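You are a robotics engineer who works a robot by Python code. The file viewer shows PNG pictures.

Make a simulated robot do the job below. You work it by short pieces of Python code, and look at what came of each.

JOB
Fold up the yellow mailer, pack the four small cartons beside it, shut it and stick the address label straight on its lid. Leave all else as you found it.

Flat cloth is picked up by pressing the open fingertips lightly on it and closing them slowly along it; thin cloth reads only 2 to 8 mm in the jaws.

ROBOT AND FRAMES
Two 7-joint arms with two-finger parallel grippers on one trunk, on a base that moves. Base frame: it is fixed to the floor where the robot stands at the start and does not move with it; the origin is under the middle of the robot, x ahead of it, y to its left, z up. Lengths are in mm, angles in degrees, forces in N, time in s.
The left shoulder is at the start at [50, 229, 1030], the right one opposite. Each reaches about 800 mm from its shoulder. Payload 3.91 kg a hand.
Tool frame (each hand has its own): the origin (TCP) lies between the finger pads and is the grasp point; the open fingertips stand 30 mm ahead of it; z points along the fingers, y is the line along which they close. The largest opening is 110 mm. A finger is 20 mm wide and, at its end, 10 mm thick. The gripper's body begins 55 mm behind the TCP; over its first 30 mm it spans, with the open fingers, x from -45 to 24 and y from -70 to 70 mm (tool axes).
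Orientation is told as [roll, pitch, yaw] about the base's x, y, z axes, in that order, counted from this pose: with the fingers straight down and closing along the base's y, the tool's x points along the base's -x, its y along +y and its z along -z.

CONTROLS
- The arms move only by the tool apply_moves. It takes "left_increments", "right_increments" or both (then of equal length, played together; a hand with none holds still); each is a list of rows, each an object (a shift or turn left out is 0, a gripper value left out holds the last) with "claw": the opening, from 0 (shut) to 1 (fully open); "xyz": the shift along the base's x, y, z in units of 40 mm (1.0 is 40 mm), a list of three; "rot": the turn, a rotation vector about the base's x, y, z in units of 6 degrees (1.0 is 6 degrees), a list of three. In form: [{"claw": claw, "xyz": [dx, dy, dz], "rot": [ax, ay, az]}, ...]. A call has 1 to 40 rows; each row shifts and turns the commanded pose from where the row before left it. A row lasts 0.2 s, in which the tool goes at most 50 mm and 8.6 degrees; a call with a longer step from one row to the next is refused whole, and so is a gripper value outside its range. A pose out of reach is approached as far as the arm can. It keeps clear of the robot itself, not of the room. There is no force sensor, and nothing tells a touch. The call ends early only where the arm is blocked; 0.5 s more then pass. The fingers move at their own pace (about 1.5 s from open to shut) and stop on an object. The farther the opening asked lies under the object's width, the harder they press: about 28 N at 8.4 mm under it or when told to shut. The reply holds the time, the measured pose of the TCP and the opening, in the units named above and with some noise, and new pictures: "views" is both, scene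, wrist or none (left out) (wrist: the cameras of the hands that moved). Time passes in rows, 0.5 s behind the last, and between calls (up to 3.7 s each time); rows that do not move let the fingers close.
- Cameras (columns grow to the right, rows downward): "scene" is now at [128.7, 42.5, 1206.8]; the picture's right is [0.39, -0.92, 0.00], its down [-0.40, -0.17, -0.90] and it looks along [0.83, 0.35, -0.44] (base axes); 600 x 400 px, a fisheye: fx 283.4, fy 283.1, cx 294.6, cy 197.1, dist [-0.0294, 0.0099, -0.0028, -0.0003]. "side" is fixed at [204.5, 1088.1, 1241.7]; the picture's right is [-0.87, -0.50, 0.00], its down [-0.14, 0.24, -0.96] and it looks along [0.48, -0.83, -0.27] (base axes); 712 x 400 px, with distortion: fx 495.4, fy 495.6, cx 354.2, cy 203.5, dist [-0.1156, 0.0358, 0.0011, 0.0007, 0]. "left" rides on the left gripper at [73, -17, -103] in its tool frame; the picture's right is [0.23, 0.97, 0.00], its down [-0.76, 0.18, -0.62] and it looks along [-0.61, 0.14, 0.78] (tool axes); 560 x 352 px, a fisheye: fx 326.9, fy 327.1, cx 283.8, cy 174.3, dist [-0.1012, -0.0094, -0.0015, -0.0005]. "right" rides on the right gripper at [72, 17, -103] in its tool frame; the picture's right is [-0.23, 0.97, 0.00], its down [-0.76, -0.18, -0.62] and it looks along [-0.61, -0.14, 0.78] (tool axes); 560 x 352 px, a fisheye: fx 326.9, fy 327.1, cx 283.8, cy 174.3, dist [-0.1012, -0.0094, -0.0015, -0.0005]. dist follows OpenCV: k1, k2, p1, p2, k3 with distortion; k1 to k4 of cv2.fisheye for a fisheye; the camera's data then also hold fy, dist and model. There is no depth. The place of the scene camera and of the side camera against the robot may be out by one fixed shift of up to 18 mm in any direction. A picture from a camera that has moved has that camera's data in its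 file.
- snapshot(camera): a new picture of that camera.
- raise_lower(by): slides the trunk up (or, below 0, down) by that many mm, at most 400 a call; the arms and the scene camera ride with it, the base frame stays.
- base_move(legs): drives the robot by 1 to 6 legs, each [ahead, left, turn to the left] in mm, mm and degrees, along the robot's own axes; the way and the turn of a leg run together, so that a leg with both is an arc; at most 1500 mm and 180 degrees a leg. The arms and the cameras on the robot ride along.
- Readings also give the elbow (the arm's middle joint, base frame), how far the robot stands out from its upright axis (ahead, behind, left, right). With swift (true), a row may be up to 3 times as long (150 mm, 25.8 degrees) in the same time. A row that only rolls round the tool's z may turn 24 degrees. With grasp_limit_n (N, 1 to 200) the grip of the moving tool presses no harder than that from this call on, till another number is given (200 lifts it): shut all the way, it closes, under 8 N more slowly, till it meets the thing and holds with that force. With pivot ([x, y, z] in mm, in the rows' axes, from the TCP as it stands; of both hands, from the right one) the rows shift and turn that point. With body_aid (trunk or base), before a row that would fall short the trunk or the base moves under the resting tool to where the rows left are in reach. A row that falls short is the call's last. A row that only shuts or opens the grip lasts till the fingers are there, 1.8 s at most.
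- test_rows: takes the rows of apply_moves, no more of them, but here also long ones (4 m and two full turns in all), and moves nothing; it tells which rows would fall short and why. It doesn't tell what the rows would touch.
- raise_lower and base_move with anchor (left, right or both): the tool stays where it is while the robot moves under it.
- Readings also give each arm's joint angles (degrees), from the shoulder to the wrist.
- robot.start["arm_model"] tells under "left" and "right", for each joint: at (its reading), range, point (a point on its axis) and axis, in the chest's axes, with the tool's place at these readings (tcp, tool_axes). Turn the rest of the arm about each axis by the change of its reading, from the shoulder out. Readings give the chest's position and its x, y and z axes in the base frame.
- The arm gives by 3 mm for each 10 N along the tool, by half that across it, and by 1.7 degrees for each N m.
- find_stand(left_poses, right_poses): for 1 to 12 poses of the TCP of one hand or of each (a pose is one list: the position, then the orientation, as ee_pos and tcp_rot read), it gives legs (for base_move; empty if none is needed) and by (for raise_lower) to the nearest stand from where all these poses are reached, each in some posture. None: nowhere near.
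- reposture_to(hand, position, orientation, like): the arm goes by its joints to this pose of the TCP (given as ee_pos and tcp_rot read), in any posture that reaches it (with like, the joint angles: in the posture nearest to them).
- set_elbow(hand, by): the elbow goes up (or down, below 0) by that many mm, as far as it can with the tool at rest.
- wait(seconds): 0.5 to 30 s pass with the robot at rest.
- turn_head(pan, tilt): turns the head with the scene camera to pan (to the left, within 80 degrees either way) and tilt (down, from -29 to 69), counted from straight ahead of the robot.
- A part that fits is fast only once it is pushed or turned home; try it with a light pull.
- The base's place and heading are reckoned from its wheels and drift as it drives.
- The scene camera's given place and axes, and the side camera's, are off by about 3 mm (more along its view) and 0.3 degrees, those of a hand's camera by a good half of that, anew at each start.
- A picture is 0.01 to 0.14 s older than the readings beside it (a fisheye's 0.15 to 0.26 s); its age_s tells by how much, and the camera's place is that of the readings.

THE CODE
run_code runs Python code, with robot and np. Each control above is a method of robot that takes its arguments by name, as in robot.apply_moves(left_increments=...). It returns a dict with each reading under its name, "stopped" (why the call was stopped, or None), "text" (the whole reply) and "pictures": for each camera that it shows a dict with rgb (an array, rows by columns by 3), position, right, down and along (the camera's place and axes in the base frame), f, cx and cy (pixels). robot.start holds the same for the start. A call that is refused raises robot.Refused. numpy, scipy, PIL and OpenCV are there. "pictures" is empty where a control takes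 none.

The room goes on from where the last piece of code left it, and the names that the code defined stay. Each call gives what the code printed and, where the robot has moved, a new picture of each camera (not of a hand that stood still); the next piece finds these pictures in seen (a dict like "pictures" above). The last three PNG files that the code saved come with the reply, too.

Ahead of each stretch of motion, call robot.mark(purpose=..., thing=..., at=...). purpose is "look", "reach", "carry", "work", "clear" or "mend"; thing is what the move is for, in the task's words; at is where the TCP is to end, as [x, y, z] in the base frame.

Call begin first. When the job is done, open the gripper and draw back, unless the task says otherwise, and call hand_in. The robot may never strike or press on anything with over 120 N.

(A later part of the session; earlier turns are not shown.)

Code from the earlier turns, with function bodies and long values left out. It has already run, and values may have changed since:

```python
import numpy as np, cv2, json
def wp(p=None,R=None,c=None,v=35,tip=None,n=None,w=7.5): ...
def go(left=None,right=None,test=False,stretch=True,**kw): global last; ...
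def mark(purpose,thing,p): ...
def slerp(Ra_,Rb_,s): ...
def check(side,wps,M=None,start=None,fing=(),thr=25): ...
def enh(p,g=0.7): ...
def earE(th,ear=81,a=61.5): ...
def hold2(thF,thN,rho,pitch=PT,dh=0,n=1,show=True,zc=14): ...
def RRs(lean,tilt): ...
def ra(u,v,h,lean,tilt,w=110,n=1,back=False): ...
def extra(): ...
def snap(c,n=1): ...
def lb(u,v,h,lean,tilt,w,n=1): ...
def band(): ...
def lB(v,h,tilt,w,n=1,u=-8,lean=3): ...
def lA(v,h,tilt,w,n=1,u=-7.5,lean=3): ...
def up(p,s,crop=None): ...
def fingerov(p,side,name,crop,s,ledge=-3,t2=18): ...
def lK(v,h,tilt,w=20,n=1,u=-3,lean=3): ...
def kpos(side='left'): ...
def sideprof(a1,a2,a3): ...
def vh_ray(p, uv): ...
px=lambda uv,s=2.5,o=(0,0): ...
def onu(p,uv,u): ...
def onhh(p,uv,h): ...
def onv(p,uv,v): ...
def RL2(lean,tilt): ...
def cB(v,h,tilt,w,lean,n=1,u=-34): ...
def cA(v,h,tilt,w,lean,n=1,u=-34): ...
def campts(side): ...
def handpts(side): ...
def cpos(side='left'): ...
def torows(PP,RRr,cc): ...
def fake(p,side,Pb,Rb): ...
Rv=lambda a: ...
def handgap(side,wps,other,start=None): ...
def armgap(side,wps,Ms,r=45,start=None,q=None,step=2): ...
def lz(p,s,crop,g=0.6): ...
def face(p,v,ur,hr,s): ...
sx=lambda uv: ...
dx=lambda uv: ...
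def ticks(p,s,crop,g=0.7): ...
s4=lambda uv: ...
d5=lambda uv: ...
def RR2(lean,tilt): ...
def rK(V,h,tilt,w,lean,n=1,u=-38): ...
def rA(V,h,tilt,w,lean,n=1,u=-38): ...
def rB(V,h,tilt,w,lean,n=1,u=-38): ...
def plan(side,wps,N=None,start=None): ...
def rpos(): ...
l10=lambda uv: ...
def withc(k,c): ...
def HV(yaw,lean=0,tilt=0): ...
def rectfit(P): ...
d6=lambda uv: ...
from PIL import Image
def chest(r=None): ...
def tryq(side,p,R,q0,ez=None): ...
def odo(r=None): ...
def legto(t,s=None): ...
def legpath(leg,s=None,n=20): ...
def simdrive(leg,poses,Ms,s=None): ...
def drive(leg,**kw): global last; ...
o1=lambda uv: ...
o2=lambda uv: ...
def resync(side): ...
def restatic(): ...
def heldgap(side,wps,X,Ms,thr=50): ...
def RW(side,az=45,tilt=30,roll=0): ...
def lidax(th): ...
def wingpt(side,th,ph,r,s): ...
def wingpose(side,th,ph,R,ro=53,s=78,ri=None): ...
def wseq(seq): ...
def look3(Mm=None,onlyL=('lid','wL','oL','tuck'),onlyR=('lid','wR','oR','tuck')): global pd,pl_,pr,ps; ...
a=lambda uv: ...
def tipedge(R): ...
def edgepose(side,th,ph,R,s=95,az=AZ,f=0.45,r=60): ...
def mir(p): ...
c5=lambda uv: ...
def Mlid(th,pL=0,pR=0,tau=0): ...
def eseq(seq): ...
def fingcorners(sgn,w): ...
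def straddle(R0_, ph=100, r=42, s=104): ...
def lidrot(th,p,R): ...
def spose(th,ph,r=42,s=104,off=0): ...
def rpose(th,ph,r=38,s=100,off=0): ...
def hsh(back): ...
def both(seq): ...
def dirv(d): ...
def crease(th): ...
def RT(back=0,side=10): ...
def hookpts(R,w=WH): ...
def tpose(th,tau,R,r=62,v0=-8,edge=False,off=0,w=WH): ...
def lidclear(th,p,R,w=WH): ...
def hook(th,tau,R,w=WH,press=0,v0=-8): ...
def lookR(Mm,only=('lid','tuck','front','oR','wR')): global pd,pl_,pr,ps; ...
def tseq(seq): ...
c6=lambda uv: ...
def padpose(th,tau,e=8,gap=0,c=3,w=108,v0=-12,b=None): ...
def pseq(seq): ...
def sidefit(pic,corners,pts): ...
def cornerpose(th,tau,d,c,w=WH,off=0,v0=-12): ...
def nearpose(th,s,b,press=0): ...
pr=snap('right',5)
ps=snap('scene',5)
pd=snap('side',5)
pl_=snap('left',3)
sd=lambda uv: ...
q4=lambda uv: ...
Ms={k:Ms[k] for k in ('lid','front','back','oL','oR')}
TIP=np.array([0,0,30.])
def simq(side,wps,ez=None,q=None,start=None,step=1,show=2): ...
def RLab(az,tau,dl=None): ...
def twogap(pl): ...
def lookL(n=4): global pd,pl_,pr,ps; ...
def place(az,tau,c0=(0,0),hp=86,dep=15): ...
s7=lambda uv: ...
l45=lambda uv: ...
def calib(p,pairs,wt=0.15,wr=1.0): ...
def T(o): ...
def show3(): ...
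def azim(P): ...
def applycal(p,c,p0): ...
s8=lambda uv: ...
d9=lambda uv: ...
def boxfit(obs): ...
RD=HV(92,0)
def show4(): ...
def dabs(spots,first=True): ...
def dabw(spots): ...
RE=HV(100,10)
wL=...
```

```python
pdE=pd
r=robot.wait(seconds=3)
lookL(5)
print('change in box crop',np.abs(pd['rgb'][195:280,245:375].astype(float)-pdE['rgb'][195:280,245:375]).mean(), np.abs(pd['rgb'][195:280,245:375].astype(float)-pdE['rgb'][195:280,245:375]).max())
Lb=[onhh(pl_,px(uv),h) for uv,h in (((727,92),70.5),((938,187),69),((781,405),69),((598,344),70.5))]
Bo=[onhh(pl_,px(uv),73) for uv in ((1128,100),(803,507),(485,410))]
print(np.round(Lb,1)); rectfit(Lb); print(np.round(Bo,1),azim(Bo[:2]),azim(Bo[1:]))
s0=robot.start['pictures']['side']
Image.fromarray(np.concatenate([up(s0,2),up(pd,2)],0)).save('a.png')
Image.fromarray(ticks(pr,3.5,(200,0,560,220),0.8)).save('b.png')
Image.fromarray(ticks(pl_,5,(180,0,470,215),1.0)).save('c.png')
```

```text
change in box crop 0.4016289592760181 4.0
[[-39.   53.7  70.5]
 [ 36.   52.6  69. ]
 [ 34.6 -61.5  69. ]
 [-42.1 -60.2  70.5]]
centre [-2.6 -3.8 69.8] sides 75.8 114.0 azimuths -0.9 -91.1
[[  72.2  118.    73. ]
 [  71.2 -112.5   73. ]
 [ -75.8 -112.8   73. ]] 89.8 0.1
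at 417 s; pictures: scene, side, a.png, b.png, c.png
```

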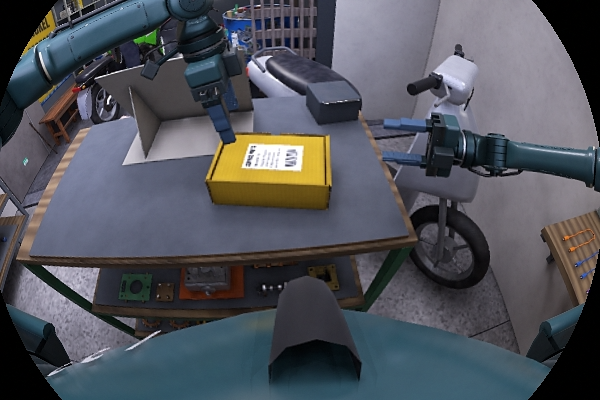

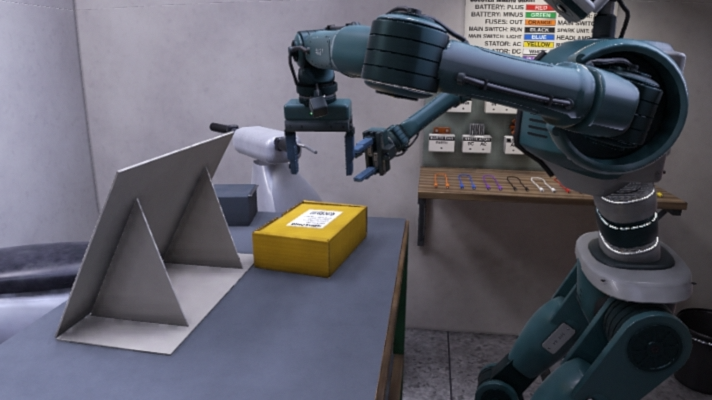

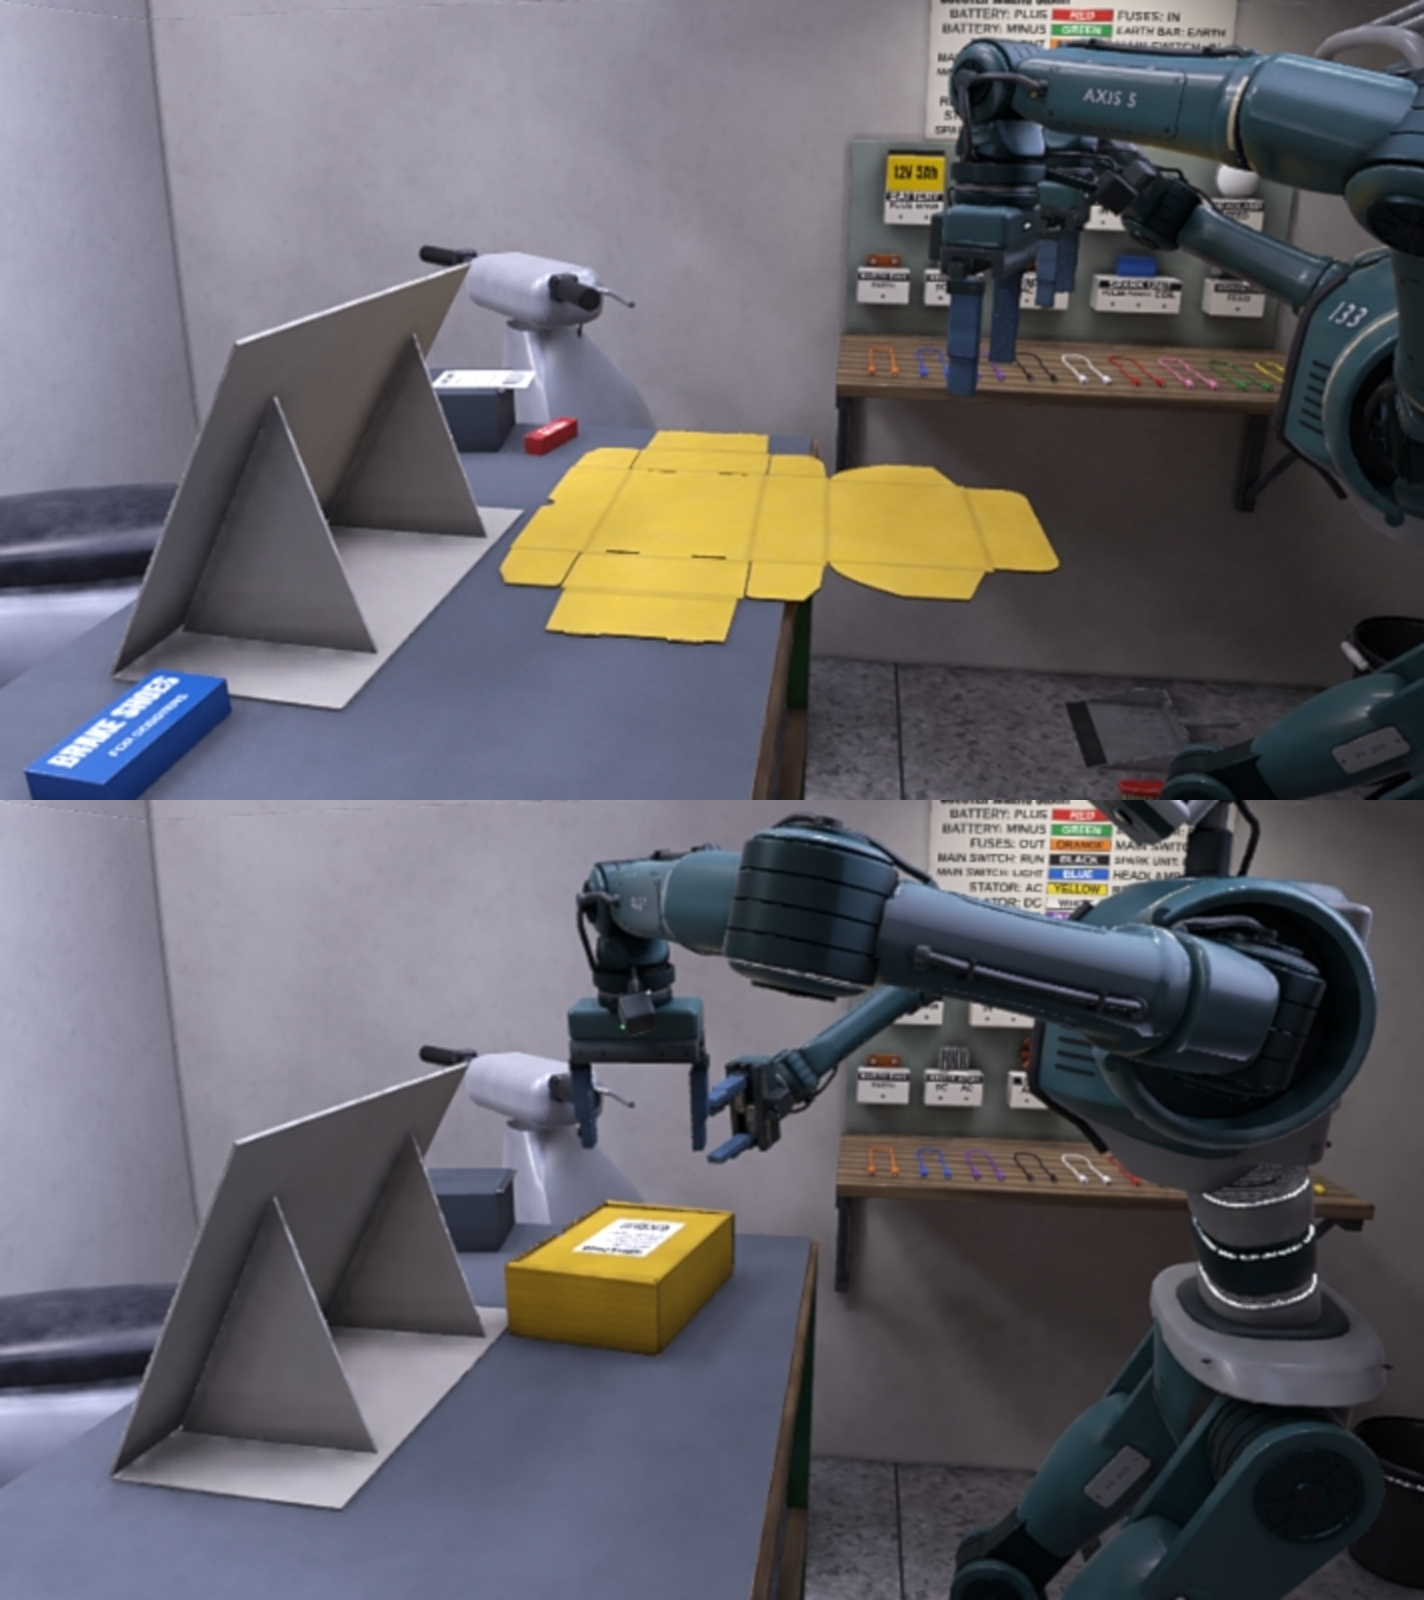

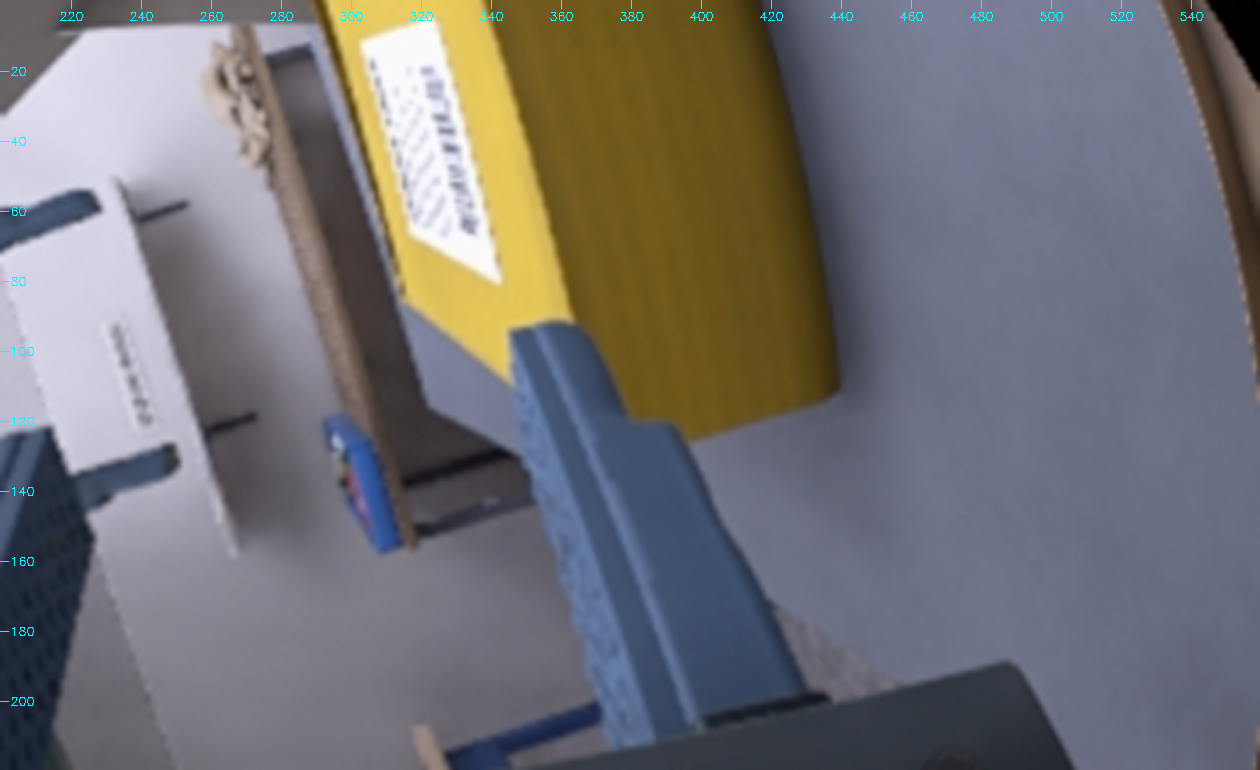

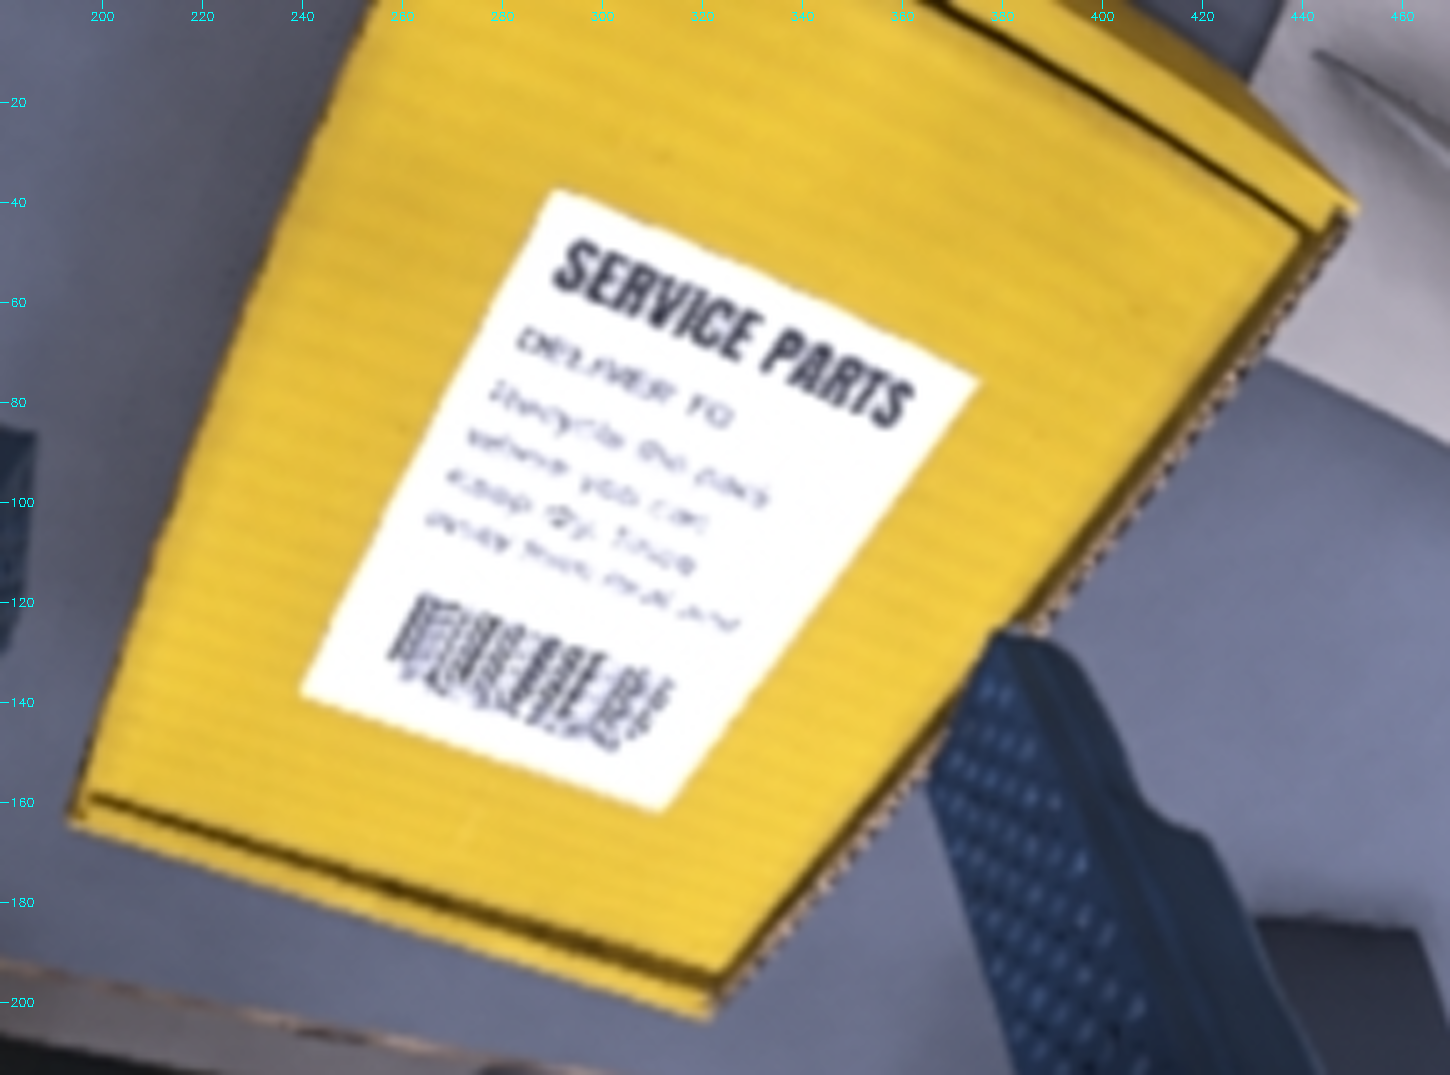

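Request:
hand_in()

```text
Handed in.
```

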